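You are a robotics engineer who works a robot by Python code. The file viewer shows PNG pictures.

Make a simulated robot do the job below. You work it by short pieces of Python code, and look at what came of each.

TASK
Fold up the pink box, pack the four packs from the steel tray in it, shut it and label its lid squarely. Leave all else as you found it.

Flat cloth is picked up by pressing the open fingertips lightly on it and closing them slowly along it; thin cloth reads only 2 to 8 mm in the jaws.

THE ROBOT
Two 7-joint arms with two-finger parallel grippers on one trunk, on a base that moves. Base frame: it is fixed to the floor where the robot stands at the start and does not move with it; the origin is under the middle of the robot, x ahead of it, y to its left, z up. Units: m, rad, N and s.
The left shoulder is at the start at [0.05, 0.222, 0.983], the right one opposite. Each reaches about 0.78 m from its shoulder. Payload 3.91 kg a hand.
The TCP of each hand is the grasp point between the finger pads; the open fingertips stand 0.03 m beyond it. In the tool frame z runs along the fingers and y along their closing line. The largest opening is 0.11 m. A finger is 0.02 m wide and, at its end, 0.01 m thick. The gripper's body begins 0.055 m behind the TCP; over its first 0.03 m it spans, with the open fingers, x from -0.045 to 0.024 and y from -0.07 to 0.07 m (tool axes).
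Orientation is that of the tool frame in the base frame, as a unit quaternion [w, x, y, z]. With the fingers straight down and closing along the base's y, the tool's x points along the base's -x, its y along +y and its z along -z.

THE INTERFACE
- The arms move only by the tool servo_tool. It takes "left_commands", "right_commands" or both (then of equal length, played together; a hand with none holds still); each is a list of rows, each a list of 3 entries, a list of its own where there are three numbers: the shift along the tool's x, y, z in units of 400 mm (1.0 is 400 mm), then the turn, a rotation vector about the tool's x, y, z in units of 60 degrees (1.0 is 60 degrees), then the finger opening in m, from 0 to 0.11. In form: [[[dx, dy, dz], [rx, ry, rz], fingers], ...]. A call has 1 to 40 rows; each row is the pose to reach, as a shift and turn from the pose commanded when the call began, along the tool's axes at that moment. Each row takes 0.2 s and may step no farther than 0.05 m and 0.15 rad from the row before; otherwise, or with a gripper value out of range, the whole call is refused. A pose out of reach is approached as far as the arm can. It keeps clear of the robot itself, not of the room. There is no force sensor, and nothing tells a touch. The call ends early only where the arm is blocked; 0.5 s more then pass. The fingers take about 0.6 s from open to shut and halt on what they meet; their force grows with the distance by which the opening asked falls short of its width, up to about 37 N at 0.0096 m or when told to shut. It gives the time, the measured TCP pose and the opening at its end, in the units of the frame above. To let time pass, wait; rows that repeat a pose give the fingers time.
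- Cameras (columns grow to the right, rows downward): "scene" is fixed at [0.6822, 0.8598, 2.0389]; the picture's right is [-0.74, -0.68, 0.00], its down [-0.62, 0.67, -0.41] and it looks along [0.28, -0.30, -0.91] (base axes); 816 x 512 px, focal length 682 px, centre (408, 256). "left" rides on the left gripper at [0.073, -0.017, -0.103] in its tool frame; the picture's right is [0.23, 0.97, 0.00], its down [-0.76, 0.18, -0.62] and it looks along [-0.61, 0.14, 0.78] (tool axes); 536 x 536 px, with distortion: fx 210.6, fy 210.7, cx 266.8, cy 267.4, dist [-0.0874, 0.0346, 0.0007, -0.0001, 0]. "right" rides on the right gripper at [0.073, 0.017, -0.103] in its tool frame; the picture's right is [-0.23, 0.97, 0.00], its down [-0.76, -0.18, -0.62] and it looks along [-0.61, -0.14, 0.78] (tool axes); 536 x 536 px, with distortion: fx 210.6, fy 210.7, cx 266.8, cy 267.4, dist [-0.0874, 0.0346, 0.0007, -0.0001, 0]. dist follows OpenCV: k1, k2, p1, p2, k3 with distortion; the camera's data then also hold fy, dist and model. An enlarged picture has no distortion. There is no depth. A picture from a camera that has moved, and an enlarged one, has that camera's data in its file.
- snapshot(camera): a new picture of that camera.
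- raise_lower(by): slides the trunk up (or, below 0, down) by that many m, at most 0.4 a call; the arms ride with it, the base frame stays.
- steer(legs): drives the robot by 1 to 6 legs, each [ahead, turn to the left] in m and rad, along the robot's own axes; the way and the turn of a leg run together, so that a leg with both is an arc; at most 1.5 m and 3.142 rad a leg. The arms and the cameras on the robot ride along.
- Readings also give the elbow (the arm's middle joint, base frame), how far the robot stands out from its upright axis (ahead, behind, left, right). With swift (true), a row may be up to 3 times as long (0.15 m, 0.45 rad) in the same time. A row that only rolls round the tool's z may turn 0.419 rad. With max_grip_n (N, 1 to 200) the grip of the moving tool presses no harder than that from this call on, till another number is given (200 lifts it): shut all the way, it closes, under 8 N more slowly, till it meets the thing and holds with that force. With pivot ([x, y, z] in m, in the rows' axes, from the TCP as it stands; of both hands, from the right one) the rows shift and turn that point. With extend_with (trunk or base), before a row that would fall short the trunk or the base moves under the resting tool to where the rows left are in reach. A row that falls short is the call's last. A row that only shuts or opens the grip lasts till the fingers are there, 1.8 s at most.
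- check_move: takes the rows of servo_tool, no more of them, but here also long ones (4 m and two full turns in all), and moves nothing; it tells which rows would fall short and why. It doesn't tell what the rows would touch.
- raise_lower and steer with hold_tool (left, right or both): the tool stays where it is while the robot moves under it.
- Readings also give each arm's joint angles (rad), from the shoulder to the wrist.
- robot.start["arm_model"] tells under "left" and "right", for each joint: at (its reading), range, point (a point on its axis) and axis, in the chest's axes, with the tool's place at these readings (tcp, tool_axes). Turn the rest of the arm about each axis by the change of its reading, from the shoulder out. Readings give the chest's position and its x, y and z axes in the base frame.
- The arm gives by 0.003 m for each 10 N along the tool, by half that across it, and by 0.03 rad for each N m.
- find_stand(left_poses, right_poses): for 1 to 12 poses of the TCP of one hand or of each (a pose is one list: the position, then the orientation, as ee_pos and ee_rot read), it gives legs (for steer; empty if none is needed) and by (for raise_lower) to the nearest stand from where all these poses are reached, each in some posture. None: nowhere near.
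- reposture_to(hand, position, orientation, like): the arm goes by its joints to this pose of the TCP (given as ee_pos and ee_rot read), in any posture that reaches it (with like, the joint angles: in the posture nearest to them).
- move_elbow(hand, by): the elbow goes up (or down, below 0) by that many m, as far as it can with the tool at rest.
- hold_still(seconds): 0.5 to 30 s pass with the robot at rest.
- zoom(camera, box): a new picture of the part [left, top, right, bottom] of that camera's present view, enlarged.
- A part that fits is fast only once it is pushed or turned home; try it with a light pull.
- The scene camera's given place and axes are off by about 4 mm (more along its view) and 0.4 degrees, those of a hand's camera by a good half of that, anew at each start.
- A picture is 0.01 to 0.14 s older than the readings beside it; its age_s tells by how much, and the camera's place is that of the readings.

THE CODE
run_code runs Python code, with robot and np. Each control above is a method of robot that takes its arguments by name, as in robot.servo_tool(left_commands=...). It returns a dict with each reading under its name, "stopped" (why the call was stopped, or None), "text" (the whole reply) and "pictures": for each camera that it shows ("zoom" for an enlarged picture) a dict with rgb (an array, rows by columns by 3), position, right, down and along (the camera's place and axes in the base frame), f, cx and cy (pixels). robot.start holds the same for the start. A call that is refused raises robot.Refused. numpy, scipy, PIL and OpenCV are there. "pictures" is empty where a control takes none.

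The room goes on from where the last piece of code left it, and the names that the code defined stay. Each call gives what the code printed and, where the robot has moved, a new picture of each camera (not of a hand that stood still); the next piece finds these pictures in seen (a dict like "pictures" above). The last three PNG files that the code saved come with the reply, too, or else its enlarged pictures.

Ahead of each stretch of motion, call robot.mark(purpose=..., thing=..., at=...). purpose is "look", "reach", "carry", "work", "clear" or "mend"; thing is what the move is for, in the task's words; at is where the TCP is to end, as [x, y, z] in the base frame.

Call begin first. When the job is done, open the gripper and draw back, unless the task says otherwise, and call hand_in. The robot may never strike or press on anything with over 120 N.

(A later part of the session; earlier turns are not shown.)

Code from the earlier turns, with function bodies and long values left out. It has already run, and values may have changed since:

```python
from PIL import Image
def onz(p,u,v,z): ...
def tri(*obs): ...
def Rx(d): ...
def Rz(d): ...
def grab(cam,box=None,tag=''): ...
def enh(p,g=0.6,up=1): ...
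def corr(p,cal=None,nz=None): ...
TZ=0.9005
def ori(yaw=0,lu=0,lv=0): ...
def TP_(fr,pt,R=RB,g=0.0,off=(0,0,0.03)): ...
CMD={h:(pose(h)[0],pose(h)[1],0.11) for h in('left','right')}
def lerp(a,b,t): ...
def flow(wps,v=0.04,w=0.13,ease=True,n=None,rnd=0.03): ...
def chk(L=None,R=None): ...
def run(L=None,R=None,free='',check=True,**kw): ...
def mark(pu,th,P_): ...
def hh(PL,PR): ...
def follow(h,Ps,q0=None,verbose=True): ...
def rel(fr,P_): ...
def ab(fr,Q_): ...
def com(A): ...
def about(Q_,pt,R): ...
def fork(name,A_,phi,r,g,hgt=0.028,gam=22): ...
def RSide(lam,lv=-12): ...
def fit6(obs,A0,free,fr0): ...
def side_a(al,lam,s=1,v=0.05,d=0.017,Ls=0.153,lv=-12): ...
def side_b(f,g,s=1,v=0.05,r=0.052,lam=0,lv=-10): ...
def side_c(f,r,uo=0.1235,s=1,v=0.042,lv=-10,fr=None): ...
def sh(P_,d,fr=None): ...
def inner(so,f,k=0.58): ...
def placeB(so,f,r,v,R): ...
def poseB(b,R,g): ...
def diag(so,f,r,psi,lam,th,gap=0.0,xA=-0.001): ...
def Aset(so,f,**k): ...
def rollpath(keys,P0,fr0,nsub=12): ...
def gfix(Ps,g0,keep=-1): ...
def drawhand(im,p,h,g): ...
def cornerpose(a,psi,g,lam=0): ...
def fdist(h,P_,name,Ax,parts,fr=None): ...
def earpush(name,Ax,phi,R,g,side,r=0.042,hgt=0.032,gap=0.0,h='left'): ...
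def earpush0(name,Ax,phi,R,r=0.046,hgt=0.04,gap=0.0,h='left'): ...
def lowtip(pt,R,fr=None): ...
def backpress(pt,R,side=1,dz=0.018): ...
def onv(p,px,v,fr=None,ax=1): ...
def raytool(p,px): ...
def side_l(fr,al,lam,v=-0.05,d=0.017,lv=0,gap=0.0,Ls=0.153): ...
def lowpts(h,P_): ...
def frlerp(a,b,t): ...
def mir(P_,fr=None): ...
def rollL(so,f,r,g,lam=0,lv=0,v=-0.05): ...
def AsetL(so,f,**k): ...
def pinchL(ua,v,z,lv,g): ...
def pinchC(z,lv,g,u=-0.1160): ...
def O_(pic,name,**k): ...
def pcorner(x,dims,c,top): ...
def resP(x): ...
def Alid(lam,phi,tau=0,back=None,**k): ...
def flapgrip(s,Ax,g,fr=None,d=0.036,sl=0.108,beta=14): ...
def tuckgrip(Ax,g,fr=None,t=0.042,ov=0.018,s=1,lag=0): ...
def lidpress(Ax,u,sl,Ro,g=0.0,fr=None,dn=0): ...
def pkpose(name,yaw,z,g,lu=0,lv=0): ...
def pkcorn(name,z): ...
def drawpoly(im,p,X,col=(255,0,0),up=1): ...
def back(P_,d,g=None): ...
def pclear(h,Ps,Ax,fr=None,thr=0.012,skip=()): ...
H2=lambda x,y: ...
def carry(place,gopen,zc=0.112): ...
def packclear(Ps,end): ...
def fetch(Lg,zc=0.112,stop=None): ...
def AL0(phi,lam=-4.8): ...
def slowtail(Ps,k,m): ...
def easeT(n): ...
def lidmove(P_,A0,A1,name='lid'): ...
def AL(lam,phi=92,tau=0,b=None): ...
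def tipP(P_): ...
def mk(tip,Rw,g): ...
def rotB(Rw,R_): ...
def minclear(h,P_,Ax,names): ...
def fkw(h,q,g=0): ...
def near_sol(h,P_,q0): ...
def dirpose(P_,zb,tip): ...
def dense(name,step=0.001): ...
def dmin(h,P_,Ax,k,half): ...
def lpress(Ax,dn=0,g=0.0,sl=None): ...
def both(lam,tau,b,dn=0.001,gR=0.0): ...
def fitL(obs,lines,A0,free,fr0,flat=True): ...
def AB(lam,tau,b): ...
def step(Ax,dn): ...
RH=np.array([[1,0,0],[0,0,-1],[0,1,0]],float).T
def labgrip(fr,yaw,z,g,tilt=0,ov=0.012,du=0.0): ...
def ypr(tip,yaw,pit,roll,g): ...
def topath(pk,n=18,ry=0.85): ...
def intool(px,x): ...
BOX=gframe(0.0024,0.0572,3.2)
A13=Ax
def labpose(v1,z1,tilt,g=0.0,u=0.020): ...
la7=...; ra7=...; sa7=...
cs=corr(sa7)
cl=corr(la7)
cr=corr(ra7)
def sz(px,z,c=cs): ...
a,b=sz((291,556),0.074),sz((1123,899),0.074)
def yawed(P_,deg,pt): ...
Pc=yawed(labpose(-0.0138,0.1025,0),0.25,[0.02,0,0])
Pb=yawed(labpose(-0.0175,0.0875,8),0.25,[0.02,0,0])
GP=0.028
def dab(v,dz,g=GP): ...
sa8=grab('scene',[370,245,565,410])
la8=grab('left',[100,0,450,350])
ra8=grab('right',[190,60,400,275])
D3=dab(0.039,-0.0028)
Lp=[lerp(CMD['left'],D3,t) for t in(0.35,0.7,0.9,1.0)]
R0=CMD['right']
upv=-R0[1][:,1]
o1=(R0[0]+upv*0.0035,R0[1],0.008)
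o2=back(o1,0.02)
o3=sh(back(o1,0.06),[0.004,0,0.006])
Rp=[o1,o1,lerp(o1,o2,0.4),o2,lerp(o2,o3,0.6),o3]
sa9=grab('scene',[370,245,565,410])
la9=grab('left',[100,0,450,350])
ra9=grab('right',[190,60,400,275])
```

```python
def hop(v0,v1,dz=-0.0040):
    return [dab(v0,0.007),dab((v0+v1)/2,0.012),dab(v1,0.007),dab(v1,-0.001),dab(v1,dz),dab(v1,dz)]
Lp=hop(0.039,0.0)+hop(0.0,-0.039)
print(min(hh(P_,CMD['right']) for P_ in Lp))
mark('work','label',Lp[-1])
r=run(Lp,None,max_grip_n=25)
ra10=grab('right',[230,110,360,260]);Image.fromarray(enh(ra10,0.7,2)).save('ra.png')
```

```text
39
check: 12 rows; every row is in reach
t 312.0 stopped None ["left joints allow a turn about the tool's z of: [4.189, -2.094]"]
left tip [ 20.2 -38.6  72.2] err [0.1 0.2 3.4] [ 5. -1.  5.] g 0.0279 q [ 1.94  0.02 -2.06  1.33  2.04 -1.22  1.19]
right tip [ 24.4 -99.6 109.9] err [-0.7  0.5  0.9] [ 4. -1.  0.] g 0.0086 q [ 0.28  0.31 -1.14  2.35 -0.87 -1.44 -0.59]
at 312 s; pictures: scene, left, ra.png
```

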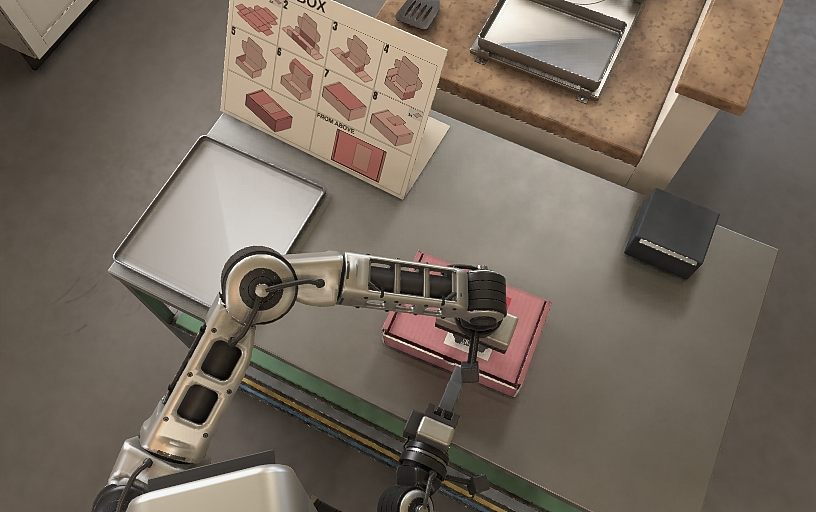

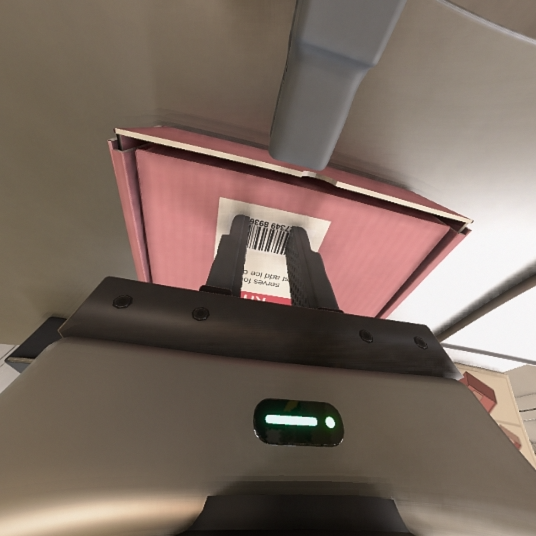

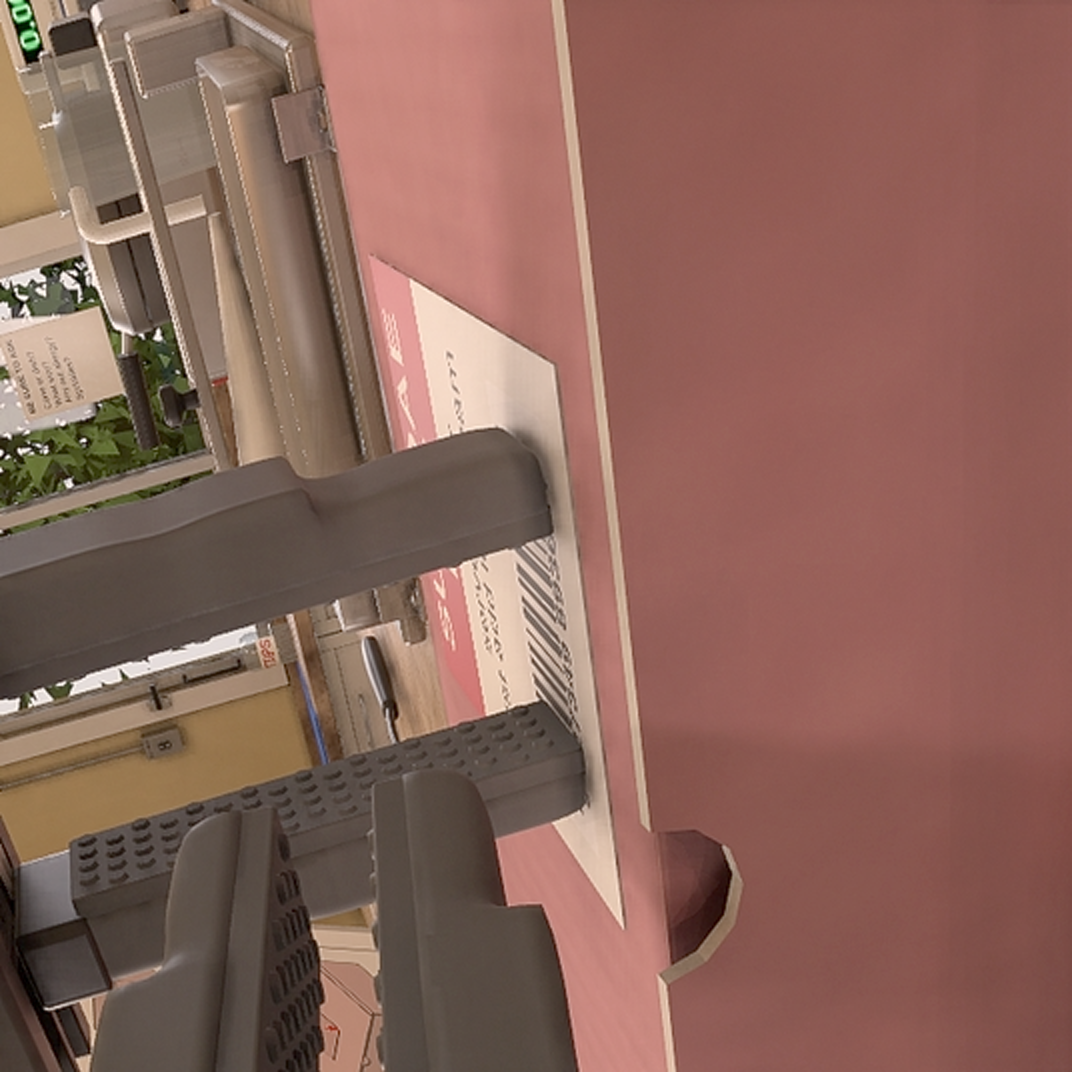

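```python
L0=CMD['left'];R0=CMD['right']
Le=TP_(BOX,[-0.19,-0.05,0.19],ori(-15,-8,0),0.07)
Lp=flow([L0,sh(L0,[-0.003,0,0.05]),Le],n=12,rnd=0.02);Lp=[P_[:2]+(GP if i<2 else 0.07,) for i,P_ in enumerate(Lp)]
def yprB(tip,yaw,pit,g): return TP_(BOX,tip,Rz(yaw)@Rx(-pit)@RH,g)
Re=yprB([0.19,-0.035,0.19],8,32,0.07)
Rp=[R0]*3+flow([R0,yprB([0.05,-0.075,0.165],0,22,0.07),Re],n=10,rnd=0.02);Rp=[P_[:2]+(0.008 if i<6 else 0.07,) for i,P_ in enumerate(Rp)]
Lp=Lp+[Lp[-1]]
pclear('right',Rp,A13,thr=0.02);print([hh(a,b_) for a,b_ in zip(Lp,Rp)]);follow('right',Rp)
if chk(Lp,Rp) and min(hh(a,b_) for a,b_ in zip(Lp,Rp))>25:
    mark('clear','pink box',Le)
    r=run(Lp,Rp,free='lr',max_grip_n=200)
    sf=grab('scene',[370,245,565,410]);Image.fromarray(enh(sf,0.7,2)).save('sa.png')
```

```text
[45, 49, 48, 40, 38, 55, 93, 127, 169, 213, 257, 290, 302]
right 0.17 0.17 0.17 0.14 0.09 0.07 0.06 0.04 0.03 0.04 0.06 0.10 0.13 | last [ 0.54  0.32 -0.09  2.38  0.41 -1.82 -1.33]
check: 13 rows; every row is in reach
check: 13 rows; every row is in reach
t 315.7 stopped None ["left joints allow a turn about the tool's z of: [3.665, -2.618]", "right joints allow a turn about the tool's z of: [2.094, -2.443]"]
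left tip [-191.   -51.1  189.5] err [-0.9 -1.3 -0.5] [4. 2. 7.] g 0.0696 q [ 2.2   0.75 -2.    1.7   2.1  -1.43  0.63]
right tip [190.9 -34.6 190.3] err [0.9 0.4 0.3] [ 1. -2.  1.] g 0.0701 q [ 0.54  0.42 -0.13  2.39  0.47 -1.77 -1.24]
at 316 s; pictures: scene, right, left, sa.png
```

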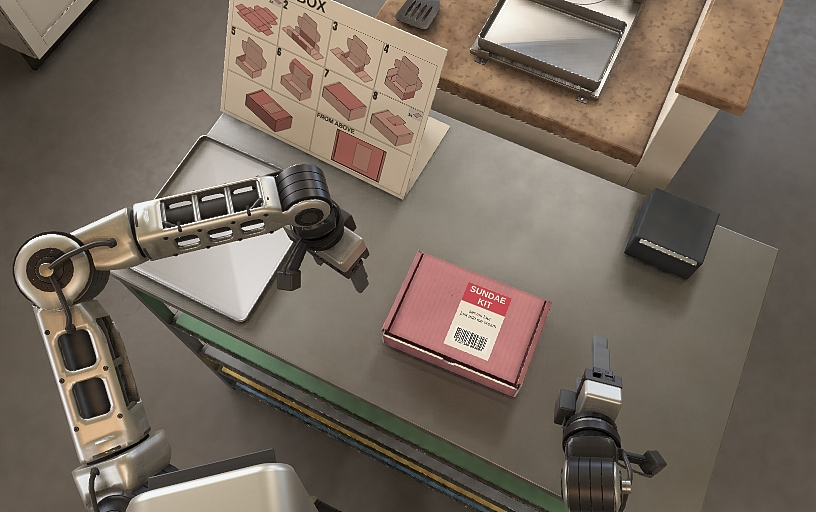

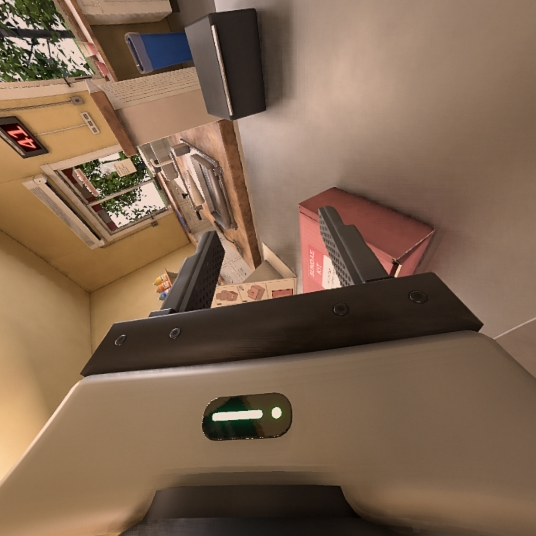

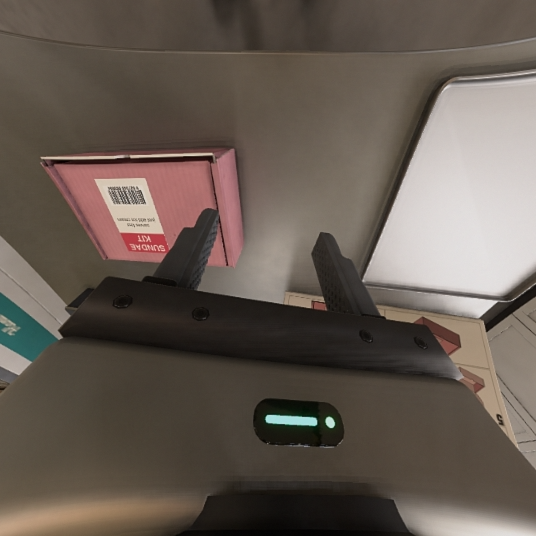

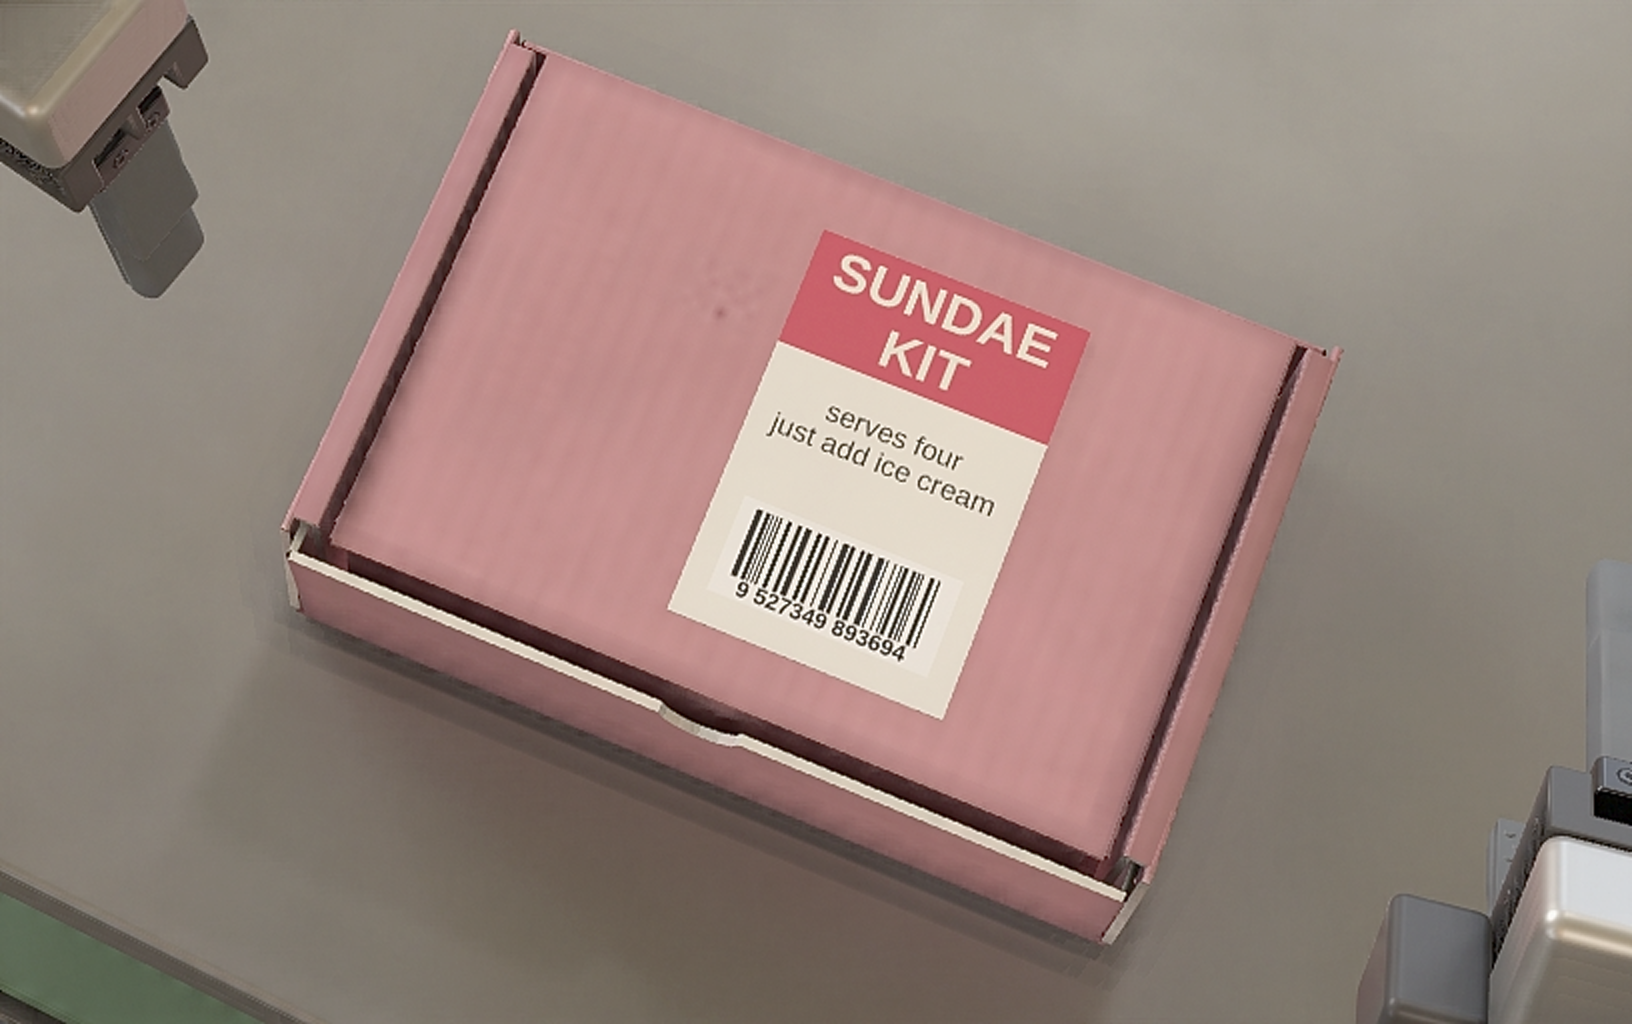

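```python
c=corr(sf)
def onlid(px):
    X=BOX.l(onz(c,*H2(*px),TZ+0.0735));return BOX.l(onz(c,*H2(*px),TZ+0.0735+0.0288*X[1]))[:2]*1000
Lc=np.array([onlid(p) for p in((668,607),(943,719),(1091,333),(824,230))]);Dc=np.array([onlid(p) for p in((331,541),(1111,858),(1294,345),(546,54))])
def yaw4(Q): 
    a=(Q[1]-Q[0])+(Q[2]-Q[3]);b=(Q[3]-Q[0])+(Q[2]-Q[1]);return np.degrees(np.arctan2(a[1],a[0])),np.degrees(np.arctan2(-b[0],b[1]))
print(Lc.round(1),Dc.round(1),'label yaw',np.round(yaw4(Lc),2),'lid yaw',np.round(yaw4(Dc),2),'offset',(Lc.mean(0)-Dc.mean(0)).round(1))
now=grab('scene');a=np.asarray(robot.start['pictures']['scene']['rgb']);b=np.asarray(now['rgb'])
d=np.clip(np.abs(a.astype(int)-b.astype(int)).max(2)*3,0,255).astype(np.uint8)
Image.fromarray(np.vstack([np.hstack([a,b]),np.hstack([np.stack([d]*3,2),((a.astype(int)+b)//2).astype(np.uint8)])])).save('cmp.png')
```

```text
[[-19.2 -57.3]
 [ 57.2 -57.4]
 [ 57.1  56.3]
 [-19.1  56.2]] [[-107.3  -74.9]
 [ 109.1  -74.7]
 [ 108.1   74. ]
 [-108.    74.9]] label yaw [-0.02  0.02] lid yaw [-0.08  0.33] offset [18.5 -0.4]
at 316 s; pictures: cmp.png
```

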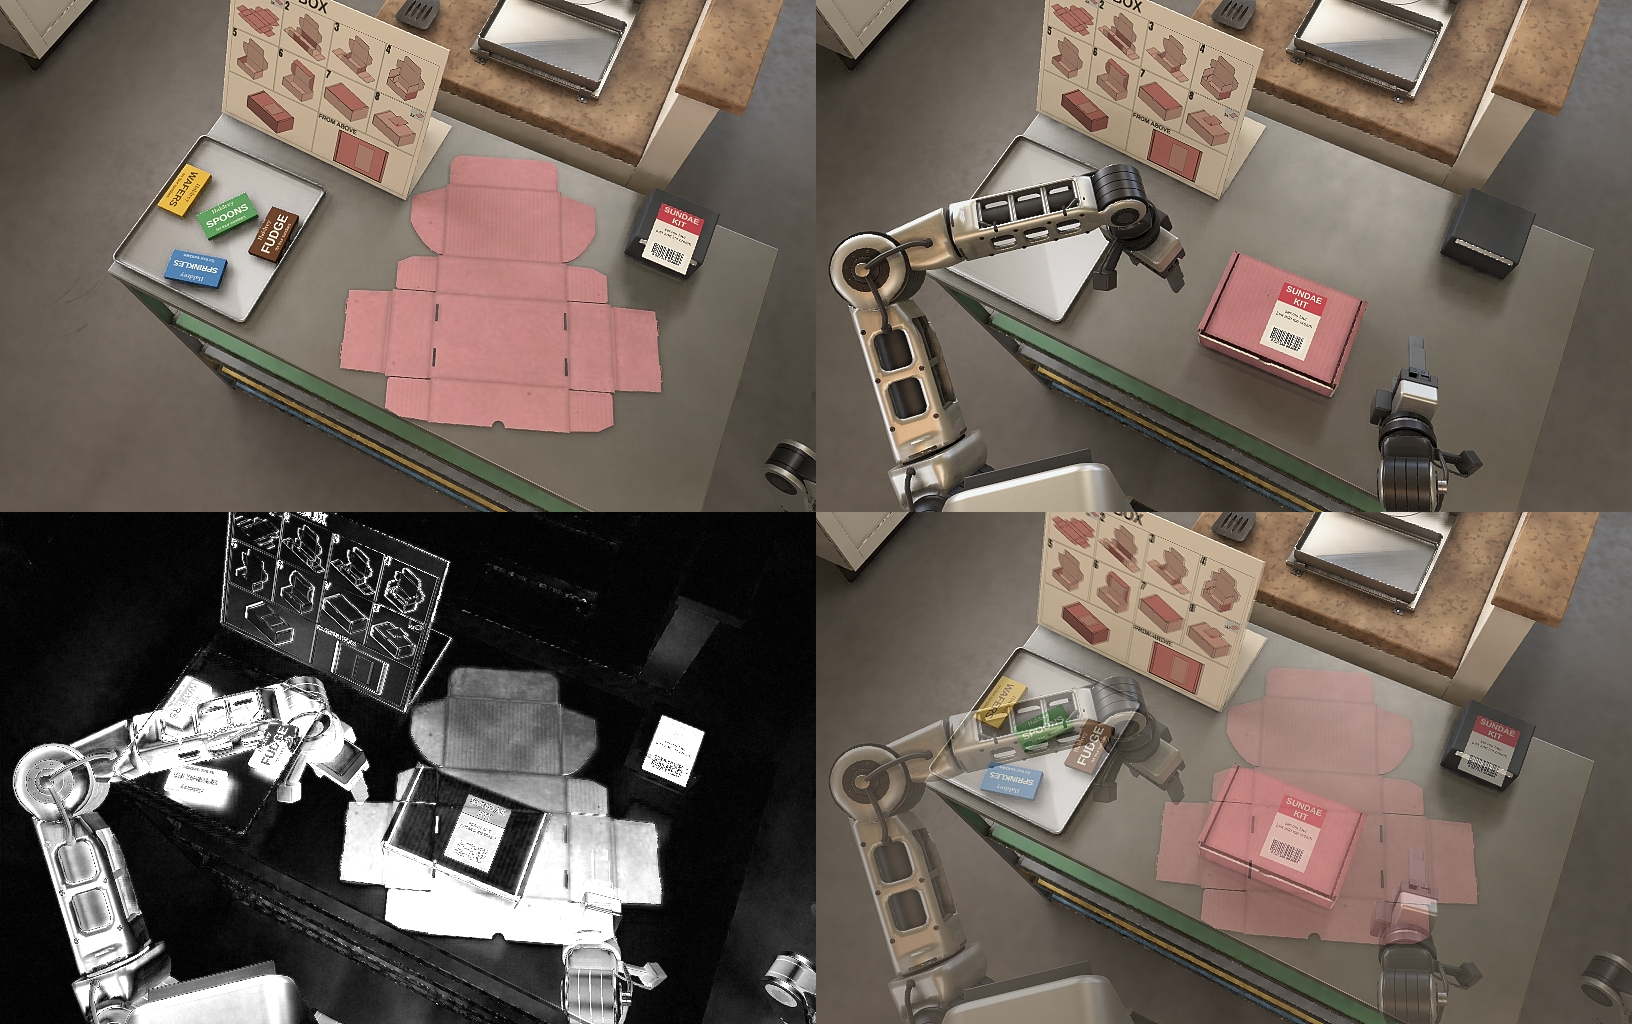

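Request:
hand_in()

```text
Handed in.
```

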